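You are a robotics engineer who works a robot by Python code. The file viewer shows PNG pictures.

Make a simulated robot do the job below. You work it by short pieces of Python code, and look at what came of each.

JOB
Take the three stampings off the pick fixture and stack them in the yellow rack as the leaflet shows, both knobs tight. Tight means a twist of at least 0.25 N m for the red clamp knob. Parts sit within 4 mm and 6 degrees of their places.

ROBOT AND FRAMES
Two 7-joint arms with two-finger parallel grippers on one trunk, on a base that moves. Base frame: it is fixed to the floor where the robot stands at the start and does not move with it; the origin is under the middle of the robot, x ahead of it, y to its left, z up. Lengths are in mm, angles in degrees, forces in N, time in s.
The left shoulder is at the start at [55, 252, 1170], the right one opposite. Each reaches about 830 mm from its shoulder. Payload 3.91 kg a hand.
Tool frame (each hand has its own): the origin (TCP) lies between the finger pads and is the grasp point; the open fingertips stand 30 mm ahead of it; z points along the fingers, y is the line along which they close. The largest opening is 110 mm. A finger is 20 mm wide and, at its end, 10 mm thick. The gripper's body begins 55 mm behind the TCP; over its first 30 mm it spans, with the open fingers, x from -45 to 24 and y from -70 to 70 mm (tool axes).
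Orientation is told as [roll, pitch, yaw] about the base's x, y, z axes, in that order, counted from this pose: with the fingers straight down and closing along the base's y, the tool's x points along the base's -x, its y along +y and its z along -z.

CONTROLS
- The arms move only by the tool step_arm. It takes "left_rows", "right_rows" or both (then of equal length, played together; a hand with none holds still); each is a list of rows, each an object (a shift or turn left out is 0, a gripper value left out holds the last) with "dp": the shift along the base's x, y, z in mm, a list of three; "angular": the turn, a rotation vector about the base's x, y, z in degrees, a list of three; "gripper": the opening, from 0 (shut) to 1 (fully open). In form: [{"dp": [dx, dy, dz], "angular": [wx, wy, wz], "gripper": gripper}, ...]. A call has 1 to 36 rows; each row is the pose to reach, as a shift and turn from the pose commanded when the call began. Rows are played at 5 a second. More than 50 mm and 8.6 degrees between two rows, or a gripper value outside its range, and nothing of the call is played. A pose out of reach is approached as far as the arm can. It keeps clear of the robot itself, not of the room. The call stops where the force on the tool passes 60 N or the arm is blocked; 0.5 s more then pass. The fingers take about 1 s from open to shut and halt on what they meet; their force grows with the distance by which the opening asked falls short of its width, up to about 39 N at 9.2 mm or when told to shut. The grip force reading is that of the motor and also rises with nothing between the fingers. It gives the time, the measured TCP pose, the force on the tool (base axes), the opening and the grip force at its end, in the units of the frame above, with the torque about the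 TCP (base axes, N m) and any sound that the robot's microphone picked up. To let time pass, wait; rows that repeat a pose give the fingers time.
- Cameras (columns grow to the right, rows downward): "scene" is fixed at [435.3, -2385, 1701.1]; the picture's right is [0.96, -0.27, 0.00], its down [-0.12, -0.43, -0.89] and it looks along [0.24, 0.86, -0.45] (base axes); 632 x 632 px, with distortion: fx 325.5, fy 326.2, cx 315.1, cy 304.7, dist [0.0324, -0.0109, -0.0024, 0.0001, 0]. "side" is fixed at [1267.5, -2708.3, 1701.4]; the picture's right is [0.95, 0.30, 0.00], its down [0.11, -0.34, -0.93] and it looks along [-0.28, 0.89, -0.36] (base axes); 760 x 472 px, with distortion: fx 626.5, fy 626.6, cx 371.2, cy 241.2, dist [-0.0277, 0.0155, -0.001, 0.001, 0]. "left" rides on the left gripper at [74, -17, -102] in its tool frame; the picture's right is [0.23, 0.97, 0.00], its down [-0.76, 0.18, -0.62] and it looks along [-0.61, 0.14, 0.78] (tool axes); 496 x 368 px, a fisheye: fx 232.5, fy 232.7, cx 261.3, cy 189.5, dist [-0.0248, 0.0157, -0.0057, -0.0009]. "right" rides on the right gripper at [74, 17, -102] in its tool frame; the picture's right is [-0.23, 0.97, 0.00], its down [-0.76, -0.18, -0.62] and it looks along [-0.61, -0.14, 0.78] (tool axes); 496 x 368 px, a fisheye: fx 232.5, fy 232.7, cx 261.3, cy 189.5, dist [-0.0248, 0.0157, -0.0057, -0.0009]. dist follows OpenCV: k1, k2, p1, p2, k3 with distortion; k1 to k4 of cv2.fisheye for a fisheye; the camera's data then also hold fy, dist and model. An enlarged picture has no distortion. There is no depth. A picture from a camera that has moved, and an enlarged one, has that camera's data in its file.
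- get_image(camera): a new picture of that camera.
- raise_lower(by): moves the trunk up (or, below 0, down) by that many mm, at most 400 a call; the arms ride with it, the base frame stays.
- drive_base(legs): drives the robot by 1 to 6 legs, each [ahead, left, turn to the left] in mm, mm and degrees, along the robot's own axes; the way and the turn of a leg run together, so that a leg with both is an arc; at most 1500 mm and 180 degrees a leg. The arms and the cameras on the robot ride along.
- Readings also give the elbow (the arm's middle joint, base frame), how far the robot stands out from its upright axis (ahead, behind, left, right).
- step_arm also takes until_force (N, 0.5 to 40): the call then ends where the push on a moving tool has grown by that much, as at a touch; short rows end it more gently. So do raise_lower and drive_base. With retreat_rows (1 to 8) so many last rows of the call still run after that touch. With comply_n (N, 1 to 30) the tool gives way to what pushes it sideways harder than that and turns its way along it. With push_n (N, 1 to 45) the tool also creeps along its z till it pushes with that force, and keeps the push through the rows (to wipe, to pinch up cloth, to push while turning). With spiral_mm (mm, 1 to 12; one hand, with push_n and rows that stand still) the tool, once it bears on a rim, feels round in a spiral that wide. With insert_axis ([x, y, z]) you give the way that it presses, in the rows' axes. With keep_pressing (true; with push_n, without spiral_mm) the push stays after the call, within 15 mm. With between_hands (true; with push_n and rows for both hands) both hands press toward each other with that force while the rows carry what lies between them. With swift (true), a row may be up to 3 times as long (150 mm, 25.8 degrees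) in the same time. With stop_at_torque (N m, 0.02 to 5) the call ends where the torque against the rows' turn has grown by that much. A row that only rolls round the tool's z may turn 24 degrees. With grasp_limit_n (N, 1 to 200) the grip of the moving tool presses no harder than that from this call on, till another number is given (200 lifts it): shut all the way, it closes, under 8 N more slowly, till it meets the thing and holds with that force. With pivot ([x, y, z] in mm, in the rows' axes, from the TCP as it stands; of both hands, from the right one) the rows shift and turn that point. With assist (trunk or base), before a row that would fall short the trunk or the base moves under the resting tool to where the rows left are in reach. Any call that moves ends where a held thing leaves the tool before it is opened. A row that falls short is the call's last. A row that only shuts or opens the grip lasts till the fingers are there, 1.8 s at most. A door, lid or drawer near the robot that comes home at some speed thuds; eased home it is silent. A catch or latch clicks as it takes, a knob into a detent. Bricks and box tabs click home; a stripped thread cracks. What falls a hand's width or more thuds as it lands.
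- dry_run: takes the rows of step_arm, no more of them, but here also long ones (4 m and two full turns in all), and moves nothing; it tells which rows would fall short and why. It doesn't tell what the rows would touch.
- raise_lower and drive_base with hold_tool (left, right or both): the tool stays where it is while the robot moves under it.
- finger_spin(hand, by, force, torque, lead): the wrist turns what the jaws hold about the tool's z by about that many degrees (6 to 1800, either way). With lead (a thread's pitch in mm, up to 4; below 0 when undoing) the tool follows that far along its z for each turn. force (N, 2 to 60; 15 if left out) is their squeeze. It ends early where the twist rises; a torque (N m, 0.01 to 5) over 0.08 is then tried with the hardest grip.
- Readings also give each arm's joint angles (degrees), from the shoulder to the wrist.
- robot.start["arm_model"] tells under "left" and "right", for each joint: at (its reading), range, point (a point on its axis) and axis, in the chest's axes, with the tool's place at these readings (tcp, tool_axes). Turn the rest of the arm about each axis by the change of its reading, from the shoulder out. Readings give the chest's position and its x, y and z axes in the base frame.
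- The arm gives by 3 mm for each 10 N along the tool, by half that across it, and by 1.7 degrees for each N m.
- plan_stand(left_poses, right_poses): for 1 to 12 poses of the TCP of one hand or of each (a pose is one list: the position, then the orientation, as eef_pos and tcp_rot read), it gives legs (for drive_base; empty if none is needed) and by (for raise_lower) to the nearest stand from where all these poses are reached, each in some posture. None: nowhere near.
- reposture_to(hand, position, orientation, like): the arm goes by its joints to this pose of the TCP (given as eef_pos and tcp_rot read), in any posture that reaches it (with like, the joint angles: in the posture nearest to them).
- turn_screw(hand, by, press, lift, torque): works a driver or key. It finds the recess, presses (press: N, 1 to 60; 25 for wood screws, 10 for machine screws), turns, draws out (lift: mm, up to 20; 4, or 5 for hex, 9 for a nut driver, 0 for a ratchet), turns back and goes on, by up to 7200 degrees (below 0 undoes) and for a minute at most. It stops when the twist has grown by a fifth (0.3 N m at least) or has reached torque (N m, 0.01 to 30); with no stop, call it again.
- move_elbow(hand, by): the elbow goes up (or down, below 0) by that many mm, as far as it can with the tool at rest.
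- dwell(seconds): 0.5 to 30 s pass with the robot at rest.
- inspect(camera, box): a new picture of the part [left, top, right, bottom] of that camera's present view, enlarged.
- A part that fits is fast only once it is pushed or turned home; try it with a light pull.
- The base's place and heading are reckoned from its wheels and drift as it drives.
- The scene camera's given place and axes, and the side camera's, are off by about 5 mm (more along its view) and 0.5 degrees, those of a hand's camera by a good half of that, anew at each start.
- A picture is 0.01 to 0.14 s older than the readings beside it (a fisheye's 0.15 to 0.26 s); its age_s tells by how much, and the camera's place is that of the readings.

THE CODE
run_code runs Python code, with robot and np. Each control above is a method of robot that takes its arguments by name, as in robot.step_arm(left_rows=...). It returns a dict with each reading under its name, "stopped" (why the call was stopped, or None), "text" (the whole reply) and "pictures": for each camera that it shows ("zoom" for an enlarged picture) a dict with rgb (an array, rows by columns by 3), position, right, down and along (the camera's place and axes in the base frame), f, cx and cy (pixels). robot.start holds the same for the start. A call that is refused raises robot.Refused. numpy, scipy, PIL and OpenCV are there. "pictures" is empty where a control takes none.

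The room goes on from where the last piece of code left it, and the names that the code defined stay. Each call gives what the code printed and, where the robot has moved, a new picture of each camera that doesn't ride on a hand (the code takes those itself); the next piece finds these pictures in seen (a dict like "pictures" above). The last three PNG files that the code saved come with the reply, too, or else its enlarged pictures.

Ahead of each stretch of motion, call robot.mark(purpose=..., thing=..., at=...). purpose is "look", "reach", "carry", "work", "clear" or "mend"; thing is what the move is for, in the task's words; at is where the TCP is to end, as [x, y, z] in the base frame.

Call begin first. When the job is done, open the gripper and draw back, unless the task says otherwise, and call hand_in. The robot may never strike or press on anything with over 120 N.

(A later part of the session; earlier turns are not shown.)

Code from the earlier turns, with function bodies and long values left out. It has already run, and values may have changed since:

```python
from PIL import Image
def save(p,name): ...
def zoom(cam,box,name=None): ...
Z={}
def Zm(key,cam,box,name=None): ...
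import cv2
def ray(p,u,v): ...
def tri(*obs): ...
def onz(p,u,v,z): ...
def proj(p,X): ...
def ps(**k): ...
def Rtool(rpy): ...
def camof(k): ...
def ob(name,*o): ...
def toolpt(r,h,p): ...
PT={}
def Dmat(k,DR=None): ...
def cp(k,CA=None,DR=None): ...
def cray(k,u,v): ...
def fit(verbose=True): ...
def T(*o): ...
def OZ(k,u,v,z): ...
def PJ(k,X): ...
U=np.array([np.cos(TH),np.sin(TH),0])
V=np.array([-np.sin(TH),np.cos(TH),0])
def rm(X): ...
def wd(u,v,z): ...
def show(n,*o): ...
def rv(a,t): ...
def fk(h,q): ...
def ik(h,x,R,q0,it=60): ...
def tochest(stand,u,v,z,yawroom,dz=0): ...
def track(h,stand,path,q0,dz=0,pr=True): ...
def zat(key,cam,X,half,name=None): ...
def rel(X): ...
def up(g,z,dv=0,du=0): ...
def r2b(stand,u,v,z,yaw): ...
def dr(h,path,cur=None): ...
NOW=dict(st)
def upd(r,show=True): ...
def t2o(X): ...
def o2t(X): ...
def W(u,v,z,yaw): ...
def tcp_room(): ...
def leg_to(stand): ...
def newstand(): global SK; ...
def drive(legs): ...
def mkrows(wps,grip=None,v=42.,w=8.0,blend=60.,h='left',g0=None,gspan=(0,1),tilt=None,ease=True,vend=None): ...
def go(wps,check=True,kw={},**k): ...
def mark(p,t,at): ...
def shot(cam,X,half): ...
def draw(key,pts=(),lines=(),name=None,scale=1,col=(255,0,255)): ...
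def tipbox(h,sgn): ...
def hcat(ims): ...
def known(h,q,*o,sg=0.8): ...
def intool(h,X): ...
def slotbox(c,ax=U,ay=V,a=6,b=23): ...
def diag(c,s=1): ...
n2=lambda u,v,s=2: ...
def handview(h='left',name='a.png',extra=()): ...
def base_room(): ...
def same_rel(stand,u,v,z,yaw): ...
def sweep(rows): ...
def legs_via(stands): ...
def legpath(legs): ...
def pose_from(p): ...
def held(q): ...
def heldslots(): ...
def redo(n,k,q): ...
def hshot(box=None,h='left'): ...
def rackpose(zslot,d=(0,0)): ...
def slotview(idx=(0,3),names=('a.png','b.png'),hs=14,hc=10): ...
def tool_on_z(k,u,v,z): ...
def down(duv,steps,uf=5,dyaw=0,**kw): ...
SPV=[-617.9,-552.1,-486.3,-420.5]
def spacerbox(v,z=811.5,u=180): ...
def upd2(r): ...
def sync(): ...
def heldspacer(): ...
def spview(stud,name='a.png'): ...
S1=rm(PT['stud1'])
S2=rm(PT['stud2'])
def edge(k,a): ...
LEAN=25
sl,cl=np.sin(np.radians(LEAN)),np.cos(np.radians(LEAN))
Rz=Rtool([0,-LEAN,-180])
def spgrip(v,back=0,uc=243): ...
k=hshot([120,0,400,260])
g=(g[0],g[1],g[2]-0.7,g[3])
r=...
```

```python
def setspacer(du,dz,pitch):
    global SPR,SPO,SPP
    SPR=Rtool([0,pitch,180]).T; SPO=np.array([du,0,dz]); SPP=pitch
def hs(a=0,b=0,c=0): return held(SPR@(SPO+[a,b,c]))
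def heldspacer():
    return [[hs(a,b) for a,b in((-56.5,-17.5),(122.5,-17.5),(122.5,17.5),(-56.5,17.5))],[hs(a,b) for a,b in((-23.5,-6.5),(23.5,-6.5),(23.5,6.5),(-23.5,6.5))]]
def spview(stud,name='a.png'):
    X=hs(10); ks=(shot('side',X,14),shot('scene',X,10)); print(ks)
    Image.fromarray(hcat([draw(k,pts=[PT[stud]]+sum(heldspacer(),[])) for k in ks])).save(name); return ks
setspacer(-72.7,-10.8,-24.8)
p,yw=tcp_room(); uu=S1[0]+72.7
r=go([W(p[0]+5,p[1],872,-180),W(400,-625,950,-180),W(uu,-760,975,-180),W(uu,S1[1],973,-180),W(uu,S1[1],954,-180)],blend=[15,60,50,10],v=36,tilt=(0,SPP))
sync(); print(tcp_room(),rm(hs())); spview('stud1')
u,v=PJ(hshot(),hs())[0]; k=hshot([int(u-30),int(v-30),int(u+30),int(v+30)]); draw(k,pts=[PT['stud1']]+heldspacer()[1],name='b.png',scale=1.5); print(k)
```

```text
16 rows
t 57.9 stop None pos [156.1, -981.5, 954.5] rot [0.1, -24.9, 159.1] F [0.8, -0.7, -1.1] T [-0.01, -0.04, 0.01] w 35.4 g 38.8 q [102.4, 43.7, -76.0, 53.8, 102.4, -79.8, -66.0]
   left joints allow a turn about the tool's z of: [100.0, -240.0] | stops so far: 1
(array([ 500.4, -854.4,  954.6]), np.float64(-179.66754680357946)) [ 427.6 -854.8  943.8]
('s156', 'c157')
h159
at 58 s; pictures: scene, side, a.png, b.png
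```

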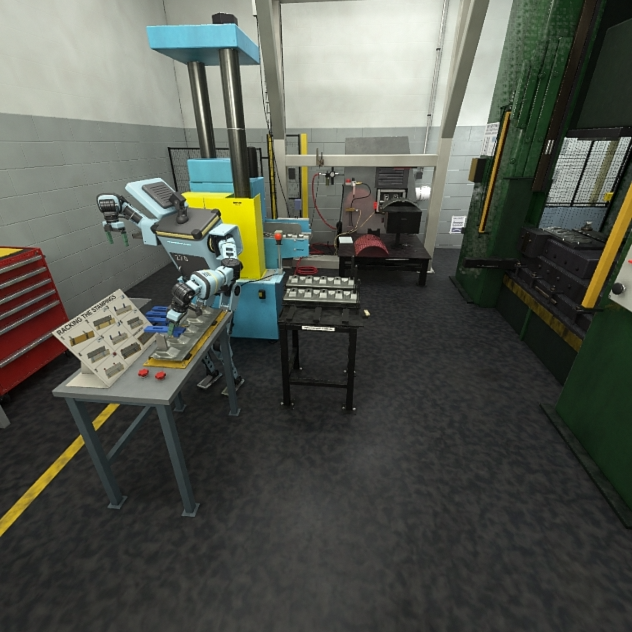

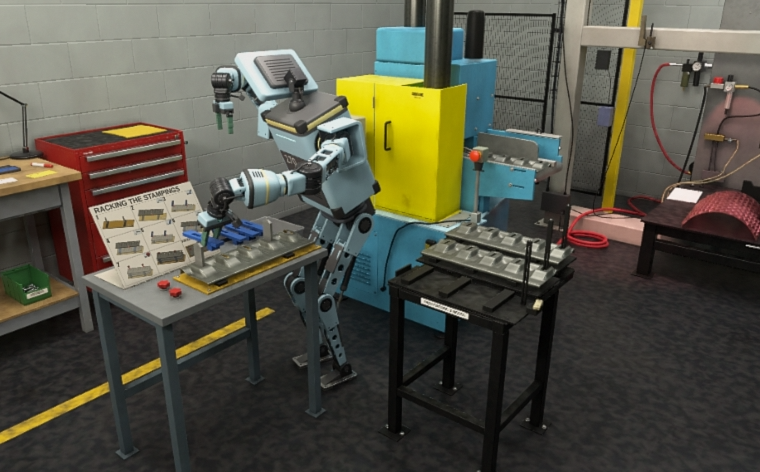

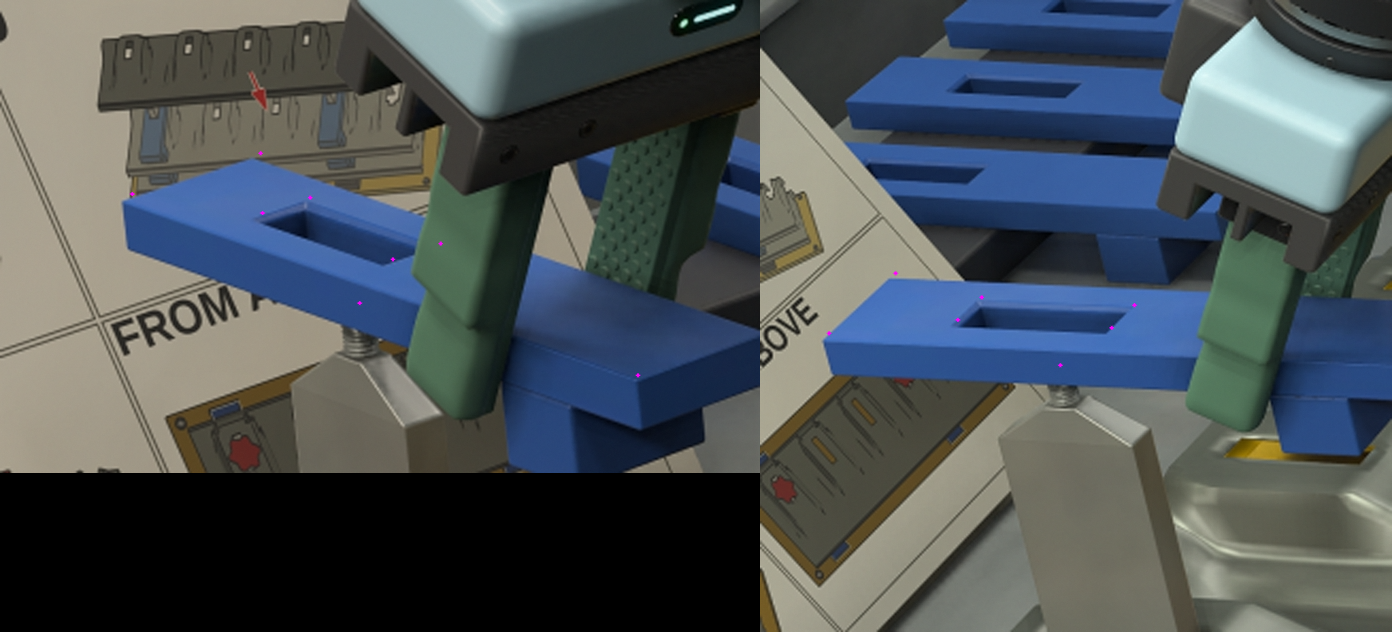

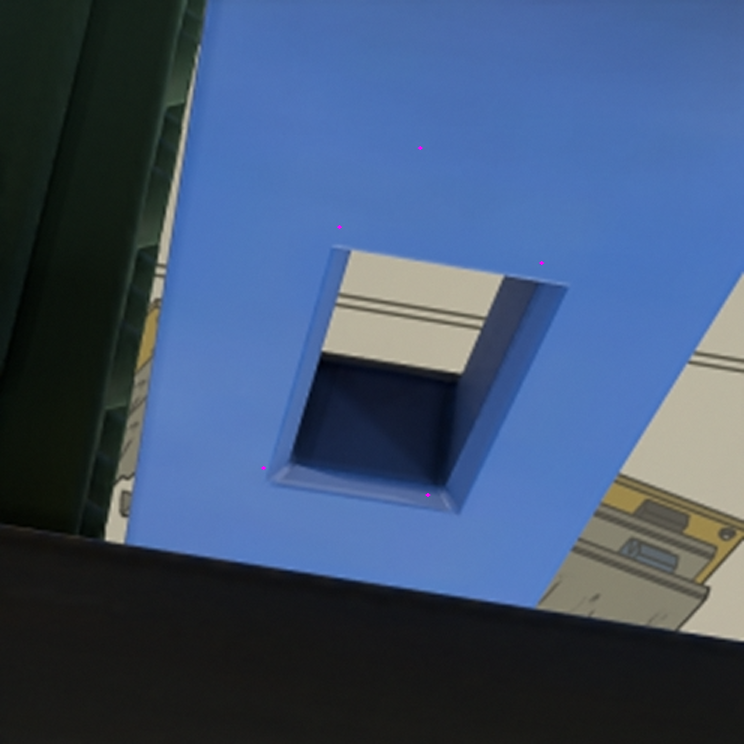

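```python
BL,e1=T(('s156',122,202),('c157',63,340)); BR,e2=T(('s156',251,159),('c157',132,280)); print(rm(BL),rm(BR),e1,e2)
a,e1=T(('s156',252,220),('c157',190,328)); b,e2=T(('s156',306,202),('c157',221,301)); print(rm(a),rm(b),e1,e2)
z=(BL[2]+BR[2]+a[2]+b[2])/4
print([rm(OZ('c157',*q,z)) for q in[(376,307),(349,335),(190,328),(221,301)]], rm(OZ('s156',638,379,z)), rm(OZ('s156',388,266,z)))
print('post',[rm(T(('s156',*a),('c157',*b))[0]) for a,b in[((290,373),(238,437)),((405,427),(385,446)),((443,414),(394,428))]])
```

```text
[ 370.6 -875.   942.7] [ 371.9 -841.   943.6] [0.3, 0.3] [0.0, 0.0]
[ 402.7 -863.4  942.2] [ 404.9 -850.2  943.5] [0.1, 0.1] [0.1, 0.1]
[array([ 451.3, -847.8,  943. ]), array([ 451.8, -863.9,  943. ]), array([ 403.6, -864.8,  943. ]), array([ 404.2, -849.1,  943. ])] [ 550.6 -871.9  943. ] [ 452.  -863.2  943. ]
post [array([ 408.1, -861.8,  905.3]), array([ 455.6, -865.4,  906.2]), array([ 450.3, -851.4,  903.6])]
at 58 s; pictures: none, as the robot has not moved
```

```python
r=down((0,0.9),[1,2]+[3]*9+[4]+[5]*12+[3,2]+[2]*5,uf=4,dyaw=-0.8)
sync(); print(tcp_room(),rm(hs()))
X=hs(30); ks=(shot('side',X,40),shot('scene',X,24)); print(ks); Image.fromarray(hcat([draw(k) for k in ks])).save('a.png')
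```

```text
t 64.1 stop stopped in row 29 (left hand): the force on the tool changed by as much as was asked; the commanded pose now lies on the row's line, as far along as the tool got pos [157.1, -981.5, 854.1] rot [0.1, -24.7, 158.0] F [0.4, -0.7, 1.0] T [-0.02, -0.01, 0.05] w 35.4 g 38.1 q [93.6, 39.1, -76.6, 45.0, 102.9, -72.1, -75.0]
   left joints allow a turn about the tool's z of: [90.0, -250.0] | stops so far: 1 | stopped in row 29 (left hand): the force on the tool changed by as much as was asked; the commanded pose now lies on the row's line, as far along as the tool got
(array([ 501.5, -853.8,  854.3]), np.float64(179.25301234411194)) [ 428.9 -852.9  843.3]
('s160', 'c161')
at 64 s; pictures: scene, side, a.png
```

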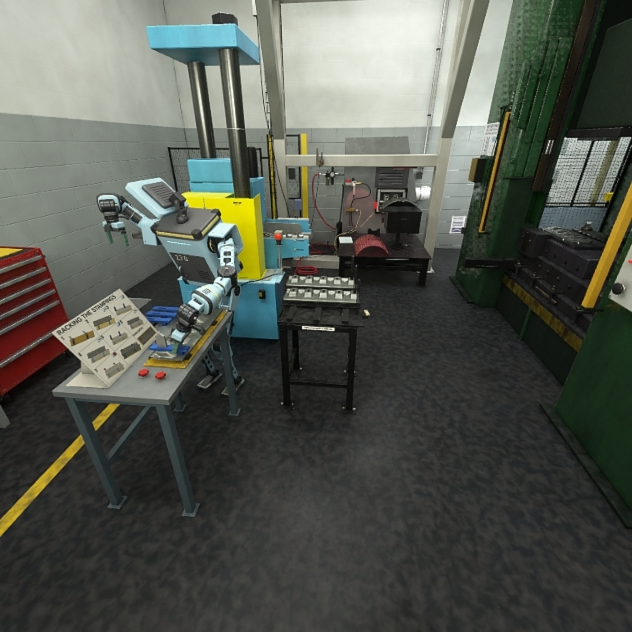

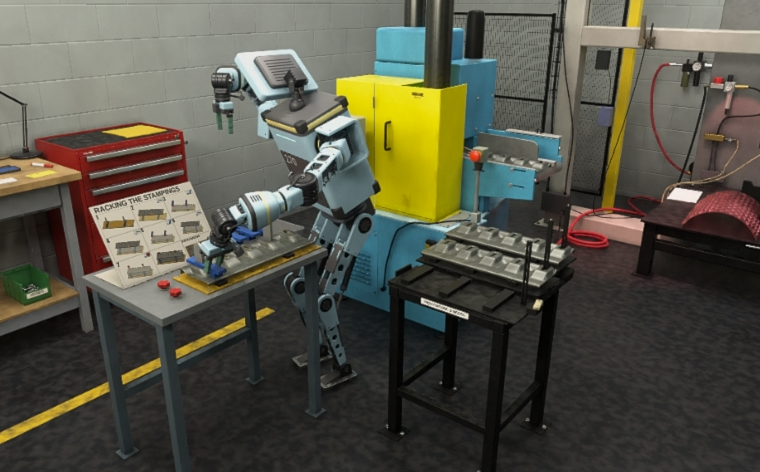

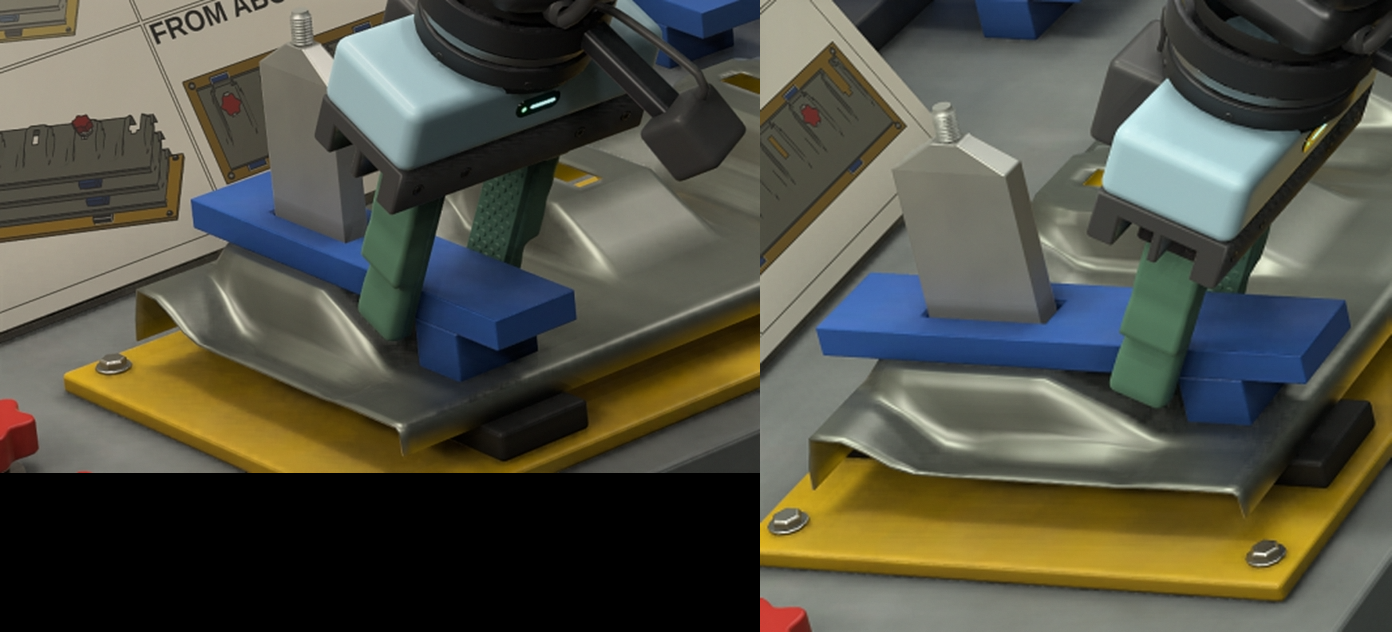

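```python
mark('clear','first spacer',W(515,-854,895,-180))
r=upd(robot.step_arm(left_rows=[{'gripper':50/110}]))
LEAN=15; sl,cl=np.sin(np.radians(LEAN)),np.cos(np.radians(LEAN))
def spgrip(v,back=0,uc=243): return (uc+(17+back)*sl,v,805.5+0.7+(17+back)*cl,-180)
mark('reach','second spacer',W(*spgrip(SPV[1])))
p,yw=tcp_room()
r=go([W(p[0]+15,p[1],897,-180),W(485,-745,925,-180),W(320,-585,925,-180),W(*spgrip(SPV[1],72)),W(*spgrip(SPV[1],38))],tilt=(0,-LEAN),blend=[18,50,40,14],v=40)
sync(); print(tcp_room(),spgrip(SPV[1],38))
k=hshot([120,0,400,260]); print(k); draw(k,lines=sum([spacerbox(v) for v in SPV[1:3]],[])+[tipbox('left',1),tipbox('left',-1)],name='a.png',scale=2)
handview(name='b.png')
```

```text
t 64.7 stop None pos [155.8, -981.2, 853.4] rot [0.1, -24.7, 158.0] F [-1.4, -0.3, -0.3] T [-0.01, 0.02, 0.04] w 50.4 g 0.1 q [93.5, 39.3, -76.6, 45.6, 102.8, -71.9, -74.6]
   left joints allow a turn about the tool's z of: [90.0, -250.0] | stops so far: 1
15 rows
t 68.2 stop None pos [38.8, -612.6, 857.9] rot [0.0, -15.2, 158.9] F [-0.1, 0.5, -0.2] T [-0.01, 0.0, -0.02] w 50.4 g 0.0 q [93.3, 30.2, -90.3, 111.5, 68.0, -71.9, 9.1]
   left joints allow a turn about the tool's z of: [190.0, -200.0] | stops so far: 1
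(array([ 257.6, -552.8,  857.8]), np.float64(-179.90857413240383)) (np.float64(257.2350474806386), -552.1, np.float64(859.3259204458988), -180)
h162
('s163', 'c164')
at 68 s; pictures: scene, side, a.png, b.png
```

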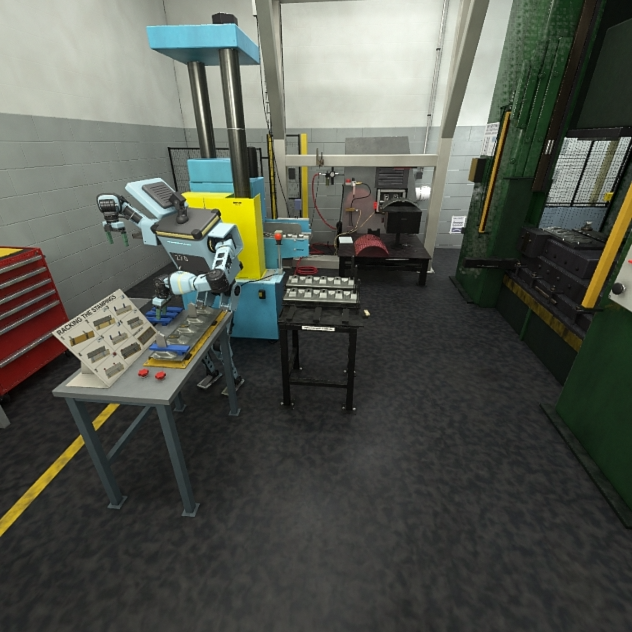

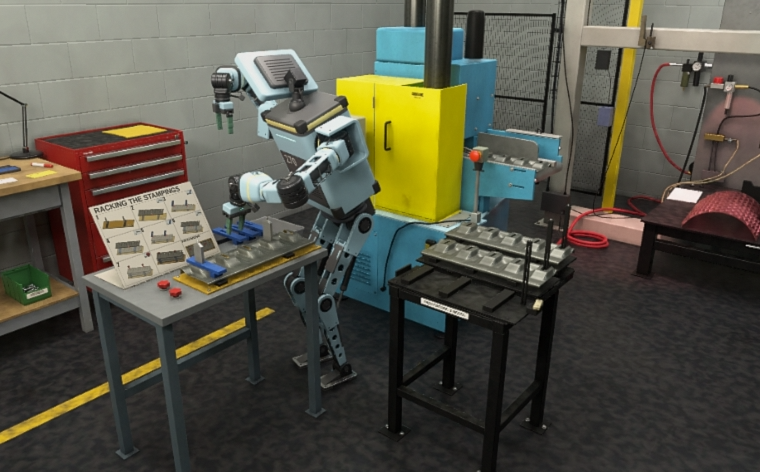

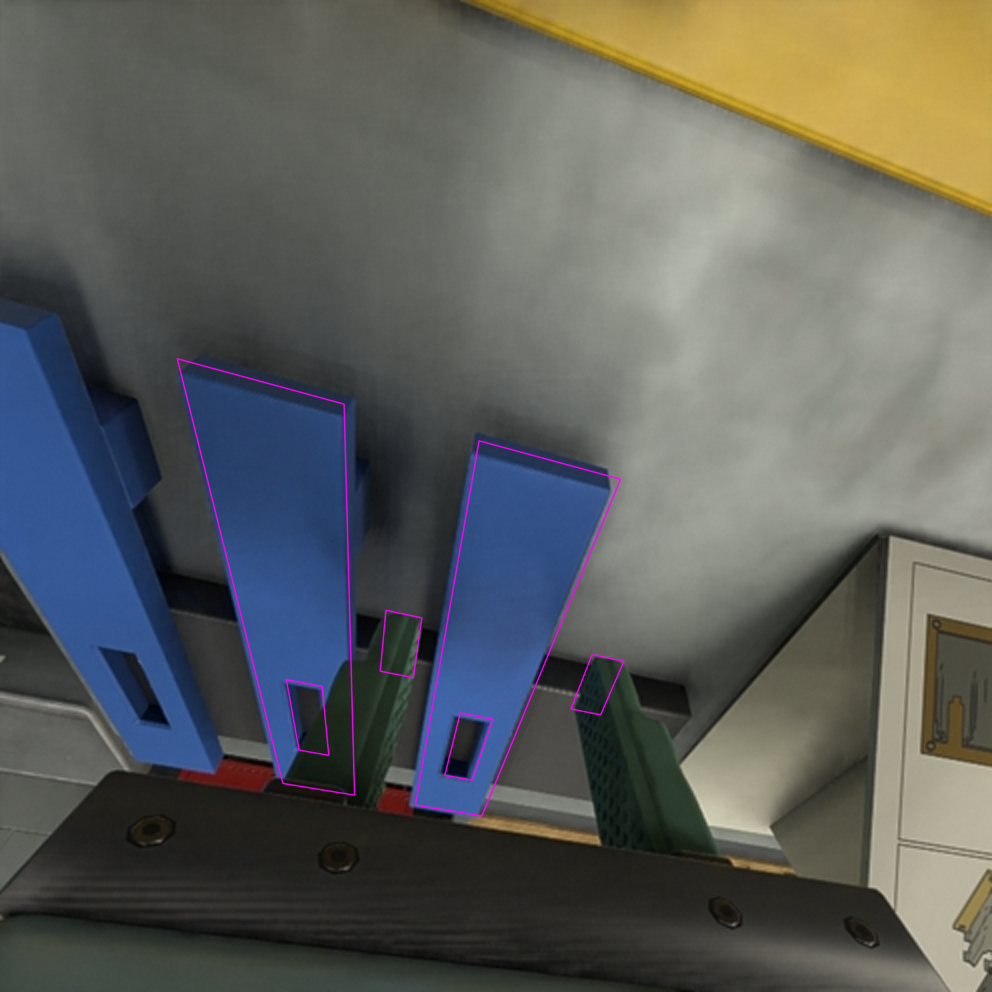

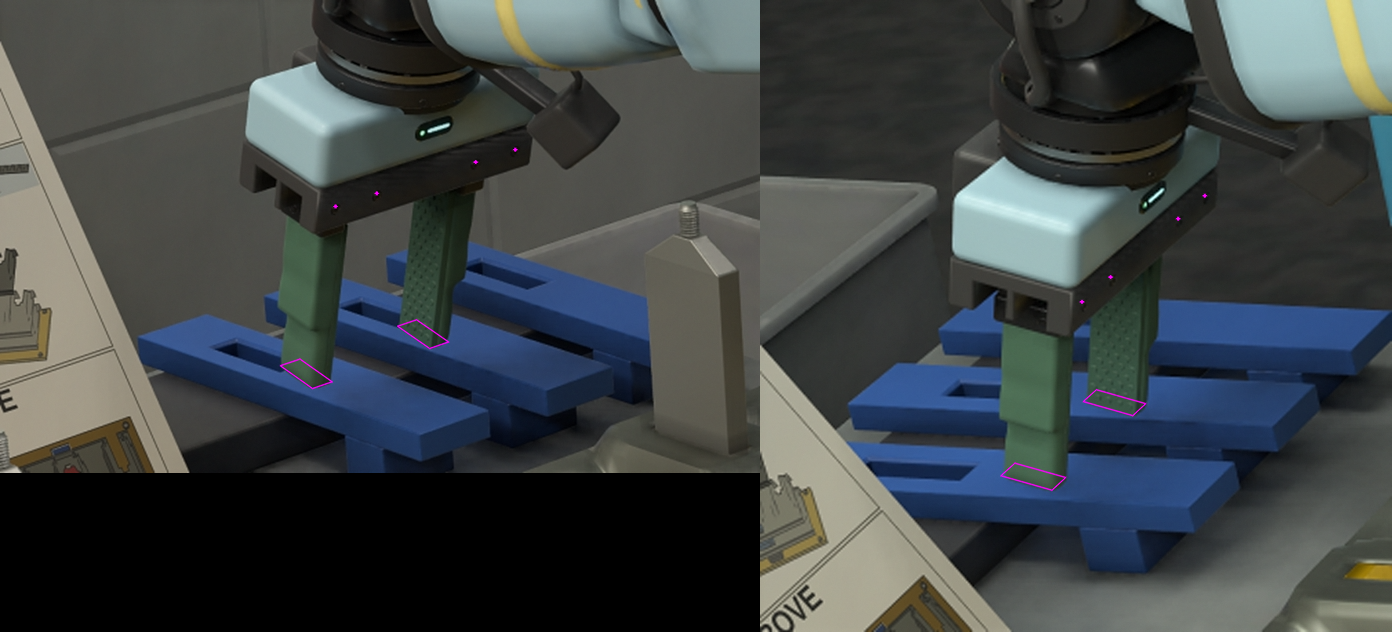

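```python
def pick_spacer(v,dv=0):
    r=go([W(*spgrip(v+dv))],tilt=(0,-LEAN),v=14,kw=dict(until_force=5))
    if r['stopped']: return False
    r=upd(robot.step_arm(left_rows=[{'gripper':0.0}])); sync(); p,yw=tcp_room(); print(p,yw)
    setspacer(180-p[0],811.5-p[2]+0.7,NOW['left_tcp_rot'][1]); print(SPO,SPP)
    return 33<r['left_width']<38
def soft(rows,f=(0.15,0.5)):
    return [{'dp':(np.array(rows[0]['dp'])*x).tolist(),'angular':(np.array(rows[0]['angular'])*x).tolist()} for x in f]+rows
def run(rows):
    t=robot.dry_run(left_rows=rows)['text']; print(len(rows),'rows')
    if 'every row is in reach' not in t: print('DRY',t); return None
    return upd(robot.step_arm(left_rows=rows))
if pick_spacer(SPV[1],0.5):
    p,yw=tcp_room(); uu=S2[0]-SPO[0]
    mark('carry','second spacer',W(uu,S2[1],853,-180))
    r=run(soft(mkrows([W(p[0]+3,p[1],880,-180),W(305,-546,988,-180),W(uu,S2[1],988,-180),W(uu,S2[1],942.5-SPO[2],-180)],blend=[20,35,22],v=36,tilt=(0,SPP))))
    sync(); print(tcp_room(),rm(hs())); spview('stud2')
```

```text
5 rows
t 70.2 stop None pos [28.5, -605.9, 826.2] rot [0.0, -15.2, 158.9] F [-0.1, 0.1, 0.6] T [-0.01, -0.01, 0.0] w 50.4 g 0.1 q [90.2, 27.8, -91.8, 107.8, 64.5, -69.6, 8.7]
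   left joints allow a turn about the tool's z of: [190.0, -220.0] | stops so far: 1
t 71.2 stop None pos [29.8, -607.0, 824.9] rot [0.0, -15.2, 158.9] F [-0.2, -0.1, 0.5] T [0.02, 0.02, -0.01] w 34.9 g 39.0 q [90.1, 27.8, -91.8, 107.8, 64.4, -69.5, 8.7]
   left joints allow a turn about the tool's z of: [190.0, -220.0] | stops so far: 1
[ 246.8 -550.8  825. ] -179.92604057233837
[-66.8   0.  -12.8] -15.162771348429894
15 rows
t 74.5 stop None pos [267.4, -680.2, 953.5] rot [0.0, -15.2, 158.9] F [0.2, -0.1, -0.8] T [-0.02, -0.04, -0.01] w 34.9 g 38.8 q [94.9, 77.9, -77.7, 139.7, 86.5, -74.5, -12.4]
   left joints allow a turn about the tool's z of: [160.0, -180.0] | stops so far: 1
(array([ 495.6, -532.9,  955.1]), np.float64(-179.88838044096076)) [ 428.8 -533.   942.3]
('s165', 'c166')
at 75 s; pictures: scene, side, a.png
```

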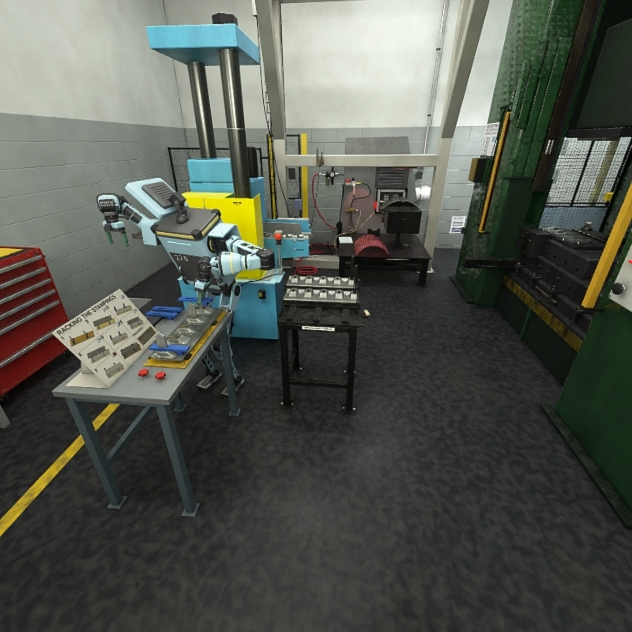

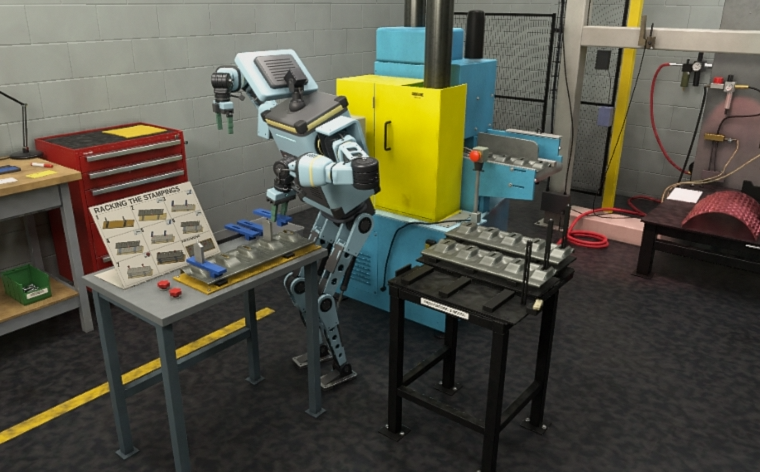

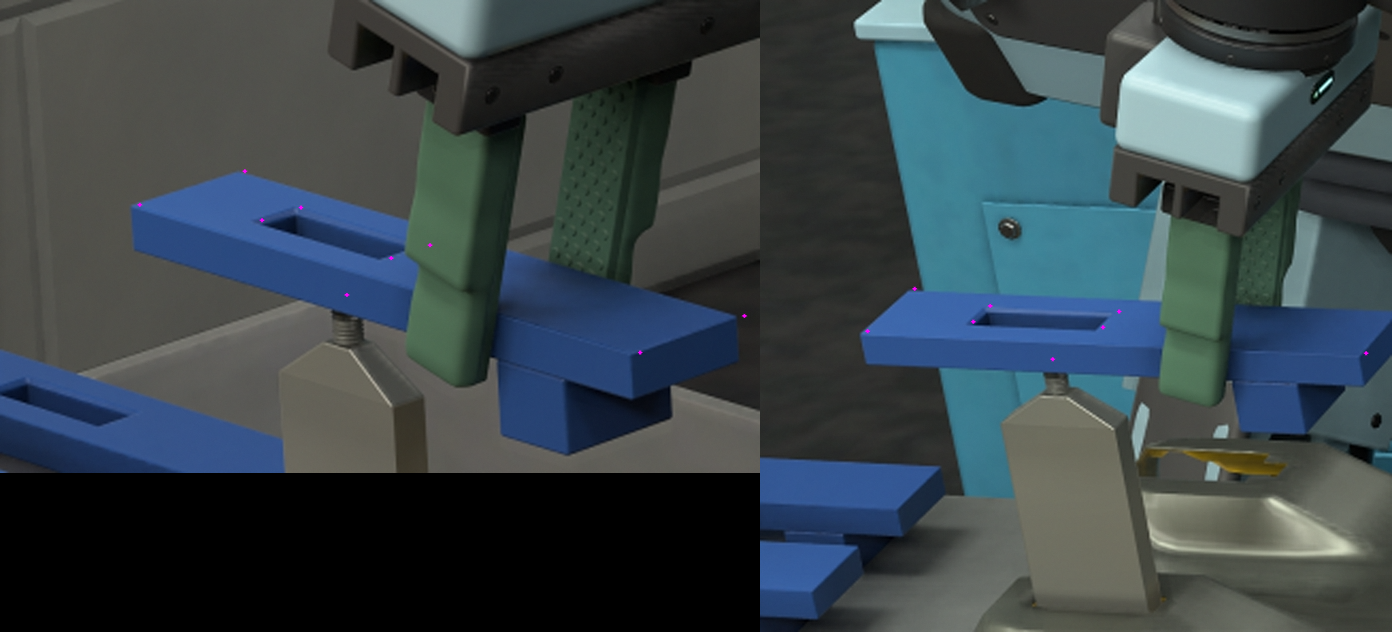

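```python
def spacer_err(ks,kc,stud,BLs,BRs,FLs,FRs,BLc,BRc,FLc):
    BL,e1=T((ks,*BLs),(kc,*BLc)); BR,e2=T((ks,*BRs),(kc,*BRc)); FL,e3=T((ks,*FLs),(kc,*FLc)); print(rm(BL),rm(BR),rm(FL),e1,e2,e3)
    z=(BL[2]+BR[2]+FL[2])/3; FR=OZ(ks,*FRs,FL[2]); P=[rm(x) for x in(BL,BR,FL,FR)]; print(P[3])
    B=(P[0]+P[1])/2; F=(P[2]+P[3])/2; c=B+(F-B)*56.5/179; yaw=np.degrees(np.arctan2(F[1]-B[1],F[0]-B[0]))
    print('slot',c,'yaw',round(yaw,2),'stud',rm(PT[stud])); return rm(PT[stud])-c,yaw
e,yaw=spacer_err('s165','c166','stud2',(131,207),(240,172),(632,355),(738,316),(101,335),(153,292),(601,357)); print(e)
```

```text
[ 370.7 -552.1  941.5] [ 373.  -517.9  942.5] [ 550.2 -551.9  941.7] [0.1, 0.1] [0.3, 0.3] [0.1, 0.1]
[ 548.9 -515.1  941.7]
slot [ 427.9 -534.5  941.9] yaw 0.47 stud [ 428.4 -533.4  926. ]
[  0.5   1.1 -15.9]
at 75 s; pictures: none, as the robot has not moved
```

```python
r=down((0.4,0.7),[1,2]+[3]*9+[4]+[5]*12+[3,2]+[2]*5,uf=4,dyaw=-0.3)
sync(); print(tcp_room(),rm(hs()))
X=hs(30); ks=(shot('side',X,40),shot('scene',X,24)); print(ks); Image.fromarray(hcat([draw(k) for k in ks])).save('a.png')
for n in('B1','B2','B3','B4','C1','C3','C4','postB'): print(n,rm(PT[n]))
```

```text
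t 77.5 stop stopped in row 12 (left hand): the force on the tool changed by as much as was asked; the commanded pose now lies on the row's line, as far along as the tool got pos [267.9, -680.9, 927.9] rot [-0.1, -15.0, 158.4] F [-1.1, 0.4, -1.8] T [-0.01, -0.02, 0.0] w 34.9 g 38.4 q [92.2, 77.5, -82.0, 138.5, 81.4, -70.6, -13.2]
   left joints allow a turn about the tool's z of: [160.0, -180.0] | stops so far: 1 | stopped in row 12 (left hand): the force on the tool changed by as much as was asked; the commanded pose now lies on the row's line, as far along as the tool got
(array([ 496.1, -533.4,  927.7]), np.float64(179.67216129484314)) [ 429.4 -533.   914.7]
('s167', 'c168')
B1 [901.1  18.  771. ]
B2 [1007.9   18.8  770.9]
B3 [1114.8   17.1  771. ]
B4 [1221.9   16.5  771. ]
C1 [879.9 230.8 785.7]
C3 [1094.3  231.   785.5]
C4 [1200.5  231.   785.6]
postB [1328.5   29.5  961.9]
at 77 s; pictures: scene, side, a.png
```

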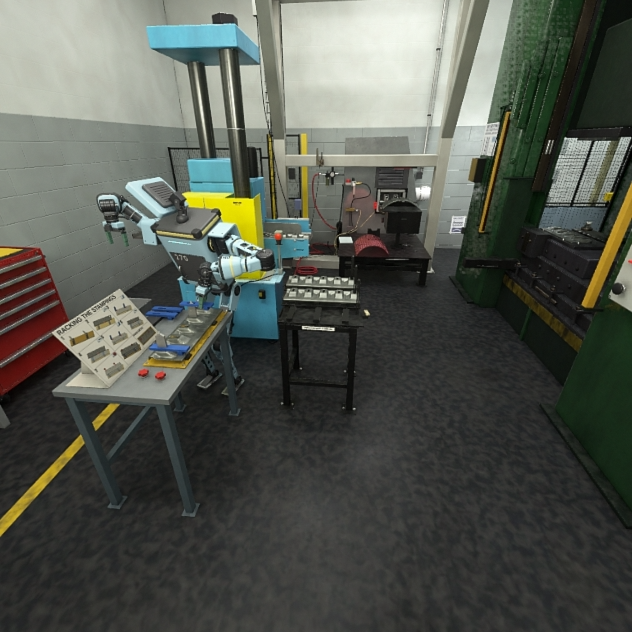

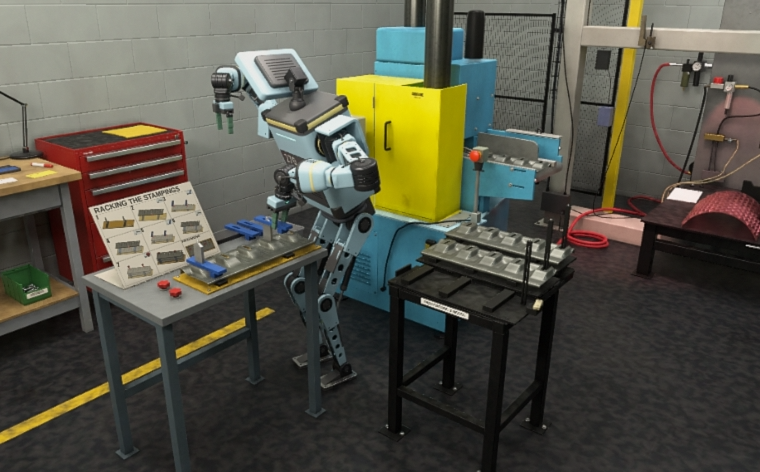

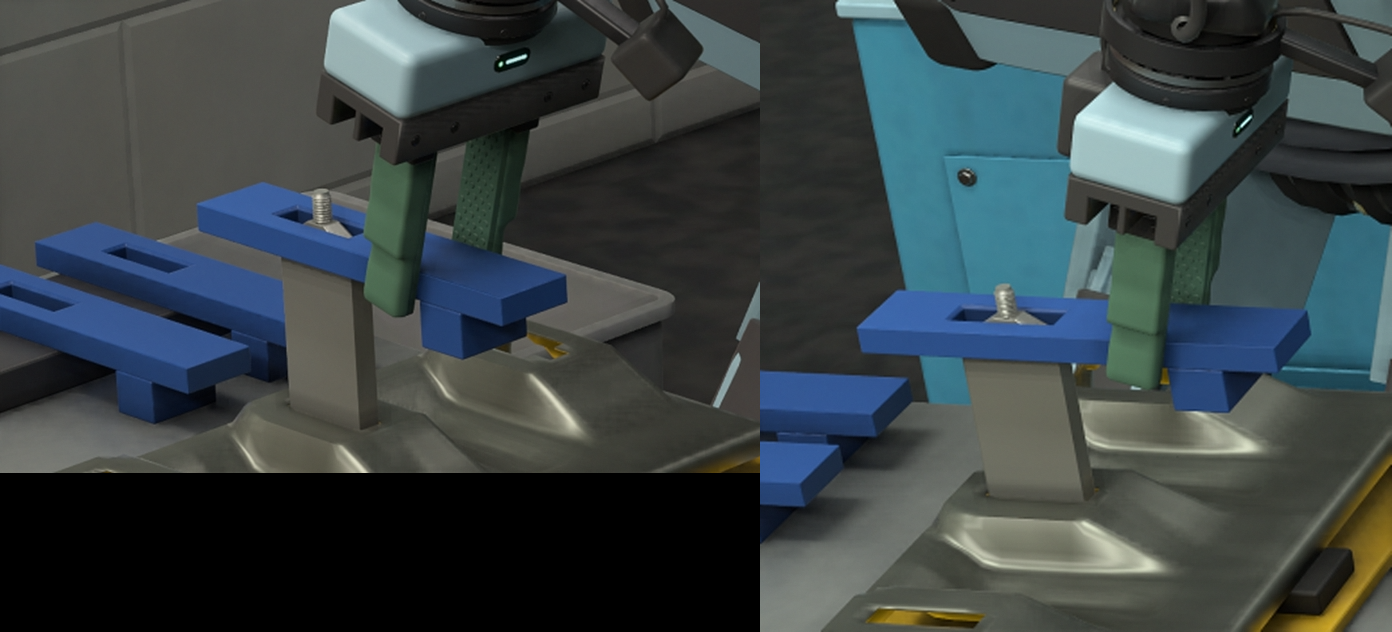

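```python
ks=spview('stud2','a.png')
Image.fromarray(hcat([cv2.resize(Z[ks[0]]['rgb'][130:330,180:500],None,fx=3,fy=3,interpolation=cv2.INTER_CUBIC)])).save('b.png')
u,v=PJ(hshot(),hs())[0]; k=hshot([int(u-30),int(v-35),int(u+30),int(v+25)]); draw(k,name='c.png',scale=2); print(k)
```

```text
('s169', 'c170')
h172
at 77 s; pictures: a.png, b.png, c.png
```

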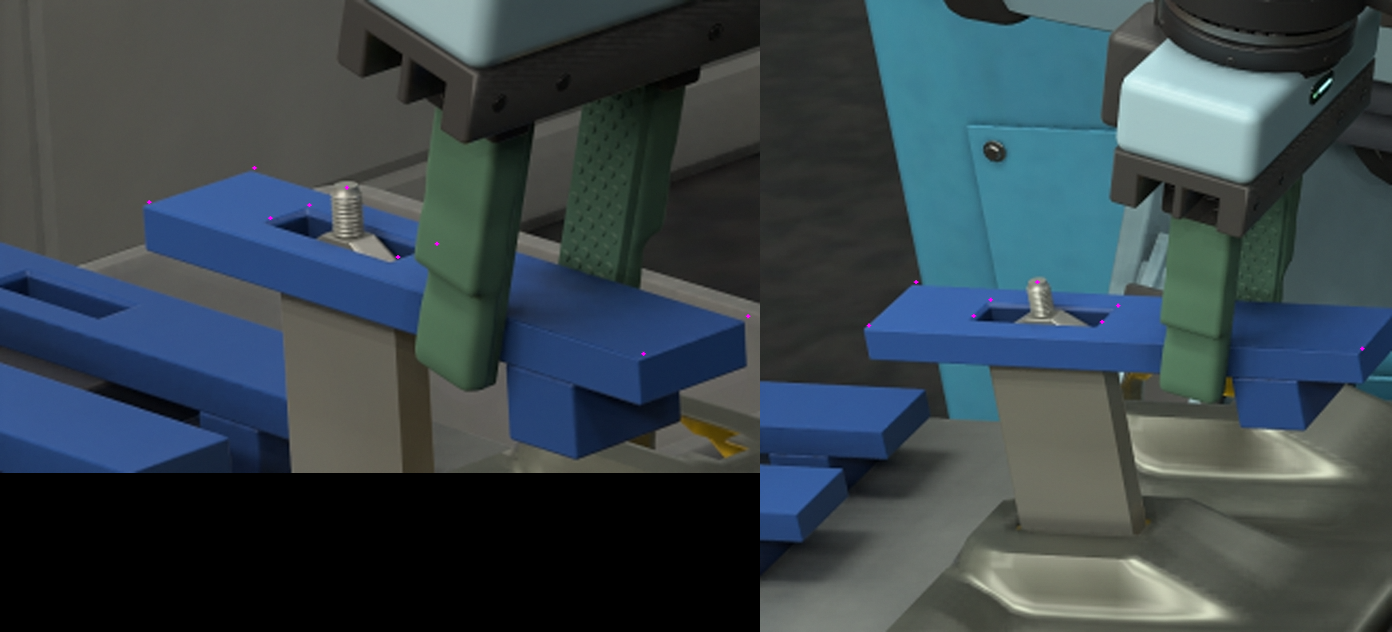

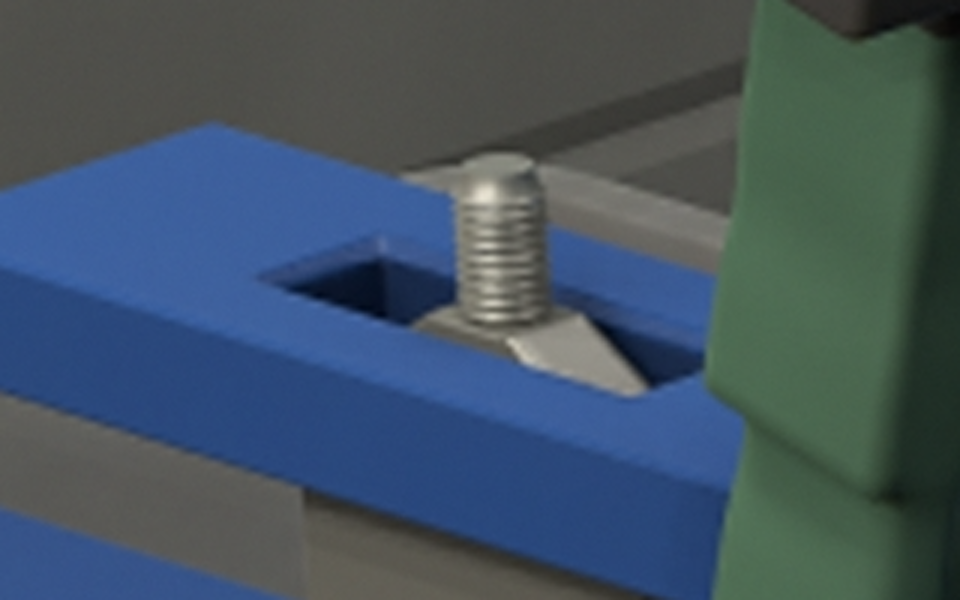

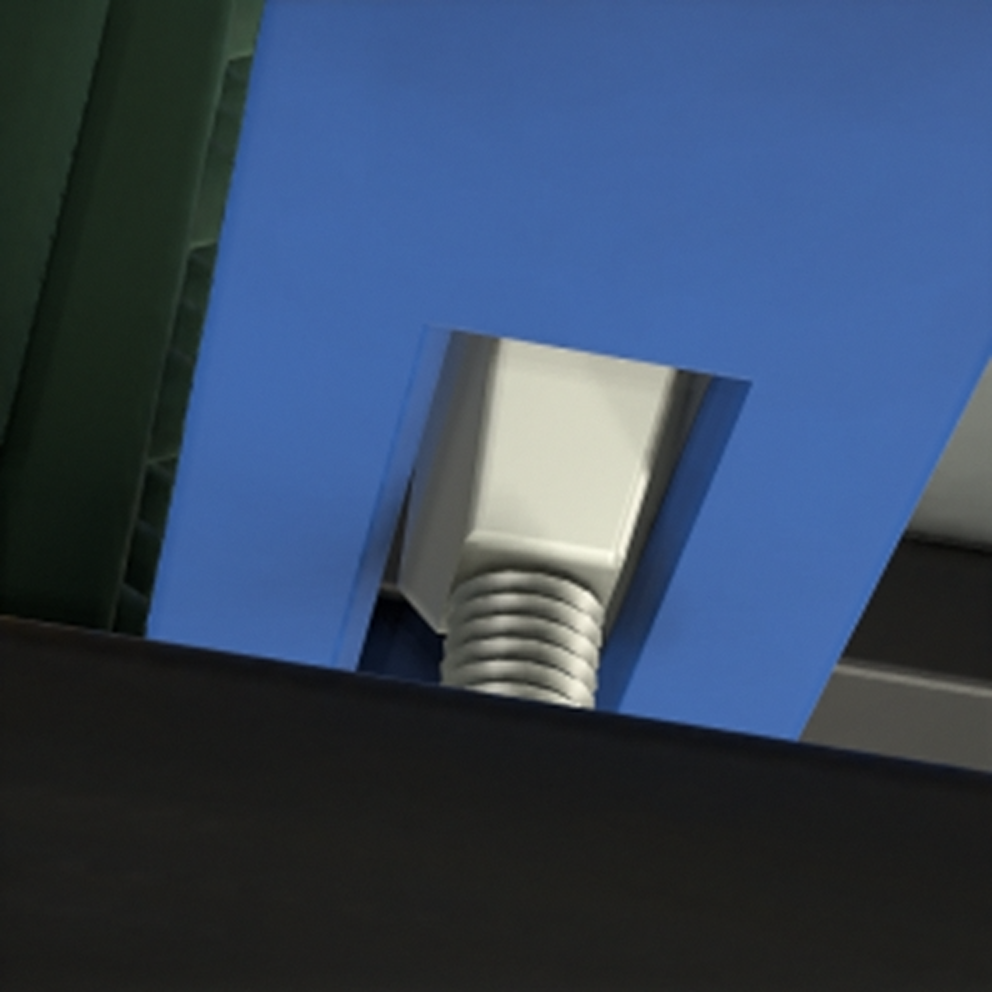

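```python
e,yaw=spacer_err('s169','c170','stud2',(143,206),(251,172),(639,362),(745,321),(104,331),(152,287),(597,354)); print(e)
print('stud',rm(T(('s169',347,184.5),('c170',277,281))[0]))
print('shoulders',[rm(T(('s165',*a),('c166',*b))[0]) for a,b in[((279,371),(242,424)),((394,405),(357,431)),((425,394),(368,415))]])
```

```text
[ 371.3 -551.   913. ] [ 371.1 -514.8  912.6] [ 549.2 -550.3  912.1] [0.3, 0.3] [0.3, 0.3] [0.2, 0.2]
[ 548.  -513.5  912.1]
slot [ 427.2 -532.6  912.6] yaw 0.33 stud [ 428.4 -533.4  926. ]
[ 1.2 -0.8 13.4]
stud [ 428.6 -533.5  926.6]
shoulders [array([ 409.1, -540.3,  903.2]), array([ 451.3, -540.5,  903.3]), array([ 450. , -528.7,  903.1])]
at 77 s; pictures: none, as the robot has not moved
```

```python
r=down((1.0,-0.8),[0,1,2,3,4]+[5]*11+[3,2]+[2]*4,uf=4)
sync(); print(tcp_room(),rm(hs()))
X=hs(30); ks=(shot('side',X,40),shot('scene',X,24)); print(ks); Image.fromarray(hcat([draw(k) for k in ks])).save('a.png')
```

```text
t 82.3 stop stopped in row 21 (left hand): the force on the tool changed by as much as was asked; the commanded pose now lies on the row's line, as far along as the tool got pos [268.7, -680.9, 855.8] rot [-0.1, -15.0, 158.4] F [-0.3, -1.0, 0.2] T [-0.03, -0.06, 0.01] w 34.9 g 38.5 q [83.2, 74.8, -86.6, 133.6, 70.3, -62.8, -13.8]
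   left joints allow a turn about the tool's z of: [160.0, -180.0] | stops so far: 1 | stopped in row 21 (left hand): the force on the tool changed by as much as was asked; the commanded pose now lies on the row's line, as far along as the tool got
(array([ 497.1, -532.5,  855.5]), np.float64(179.63350704035514)) [ 430.4 -532.   842.5]
('s173', 'c174')
at 82 s; pictures: scene, side, a.png
```

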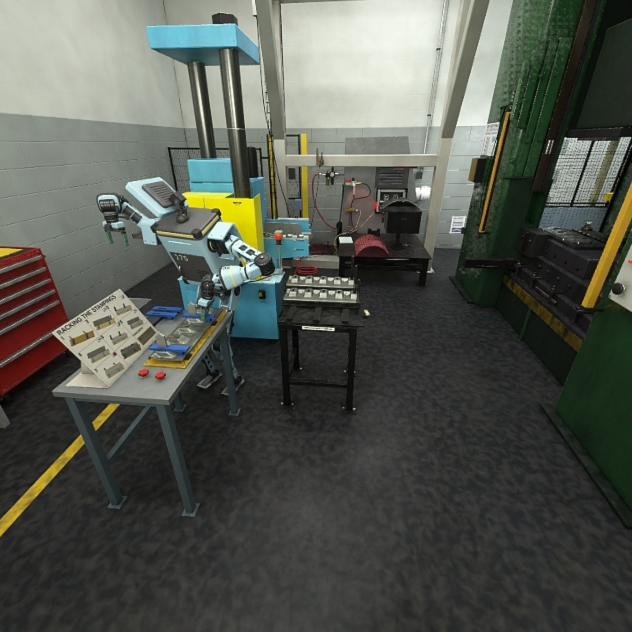

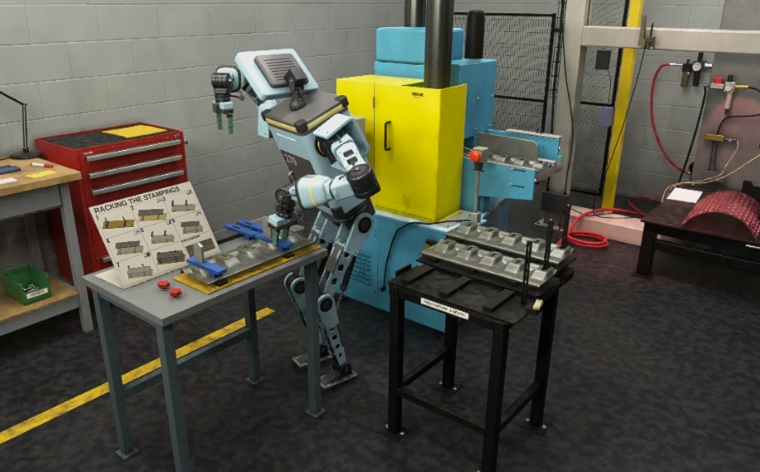

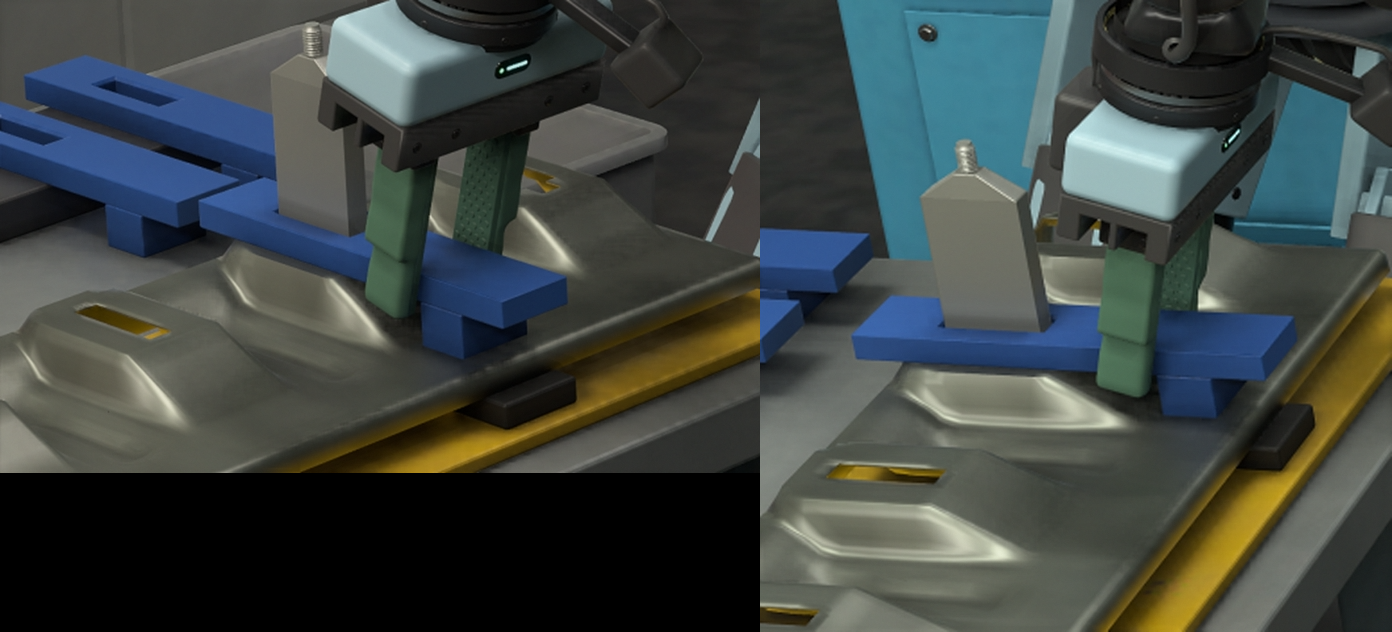

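```python
mark('clear','second spacer',W(510,-533,900,-180))
r=upd(robot.step_arm(left_rows=[{'gripper':50/110}]))
FB=(395,-85,-39); b3=rm(PT['B3']); GB=(b3[0],b3[1]-28.5,b3[2]+11)
mark('reach','second stamping',W(*GB,-90))
p,yw=tcp_room(); F=same_rel(FB,GB[0],GB[1],890,-90); print(F)
r=go([W(p[0]+12,p[1],900,-180),W(570,-620,915,-172),W(*F)],grip=76/110,gspan=(0.3,0.9),blend=[18,50],v=42)
lg=legs_via([FB]); print(lg,legpath(lg))
r=drive(lg); sync(); print(tcp_room())
handview(name='a.png')
LB=[slotbox(PT[n]) for n in('B1','B2','B3','B4')]
k=hshot([120,0,400,260]); print(k); draw(k,lines=LB,name='b.png',scale=2)
```

```text
t 82.8 stop None pos [268.7, -680.9, 855.8] rot [-0.1, -15.0, 158.4] F [-0.7, -0.2, -0.3] T [0.03, 0.02, -0.02] w 50.3 g 0.1 q [83.2, 74.7, -86.6, 133.7, 70.3, -62.9, -13.8]
   left joints allow a turn about the tool's z of: [160.0, -180.0] | stops so far: 1
(np.float64(673.5052109748673), np.float64(-769.0945403764708), np.float64(890.0), np.float64(-157.49880735296657))
11 rows
t 85.4 stop None pos [348.8, -964.9, 888.6] rot [-0.2, -0.1, -178.8] F [0.3, 0.4, -0.3] T [0.03, -0.02, 0.02] w 76.0 g 0.0 q [94.9, 66.0, -80.5, 78.7, 84.4, -81.6, -38.5]
   left joints allow a turn about the tool's z of: [130.0, -210.0] | stops so far: 1
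[[-27.441383811919245, 80.68043358696464, 67.49880735296657]] {'legF': 299.6, 'legB': 314.7, 'fixF': 501.9, 'fixB': 507.5}
t 88.8 stop None pos [1036.3, -417.0, 887.9] rot [-0.1, 0.0, -110.9] F [0.5, 0.7, -0.4] T [0.03, 0.01, -0.02] w 76.0 g 0.0 q [94.9, 66.1, -80.5, 78.9, 84.3, -81.5, -38.4]
   stops so far: 1
stand 3 [339.6, -227.3, -59.7] room [398.4 -84.9   0. ] -38.49880735296655 chest [359.8, -259.9, 1179.5]
(array([1117.3,   -9.8,  888.3]), np.float64(-89.63911015248951))
('s175', 'c176')
h177
at 89 s; pictures: scene, side, a.png, b.png
```

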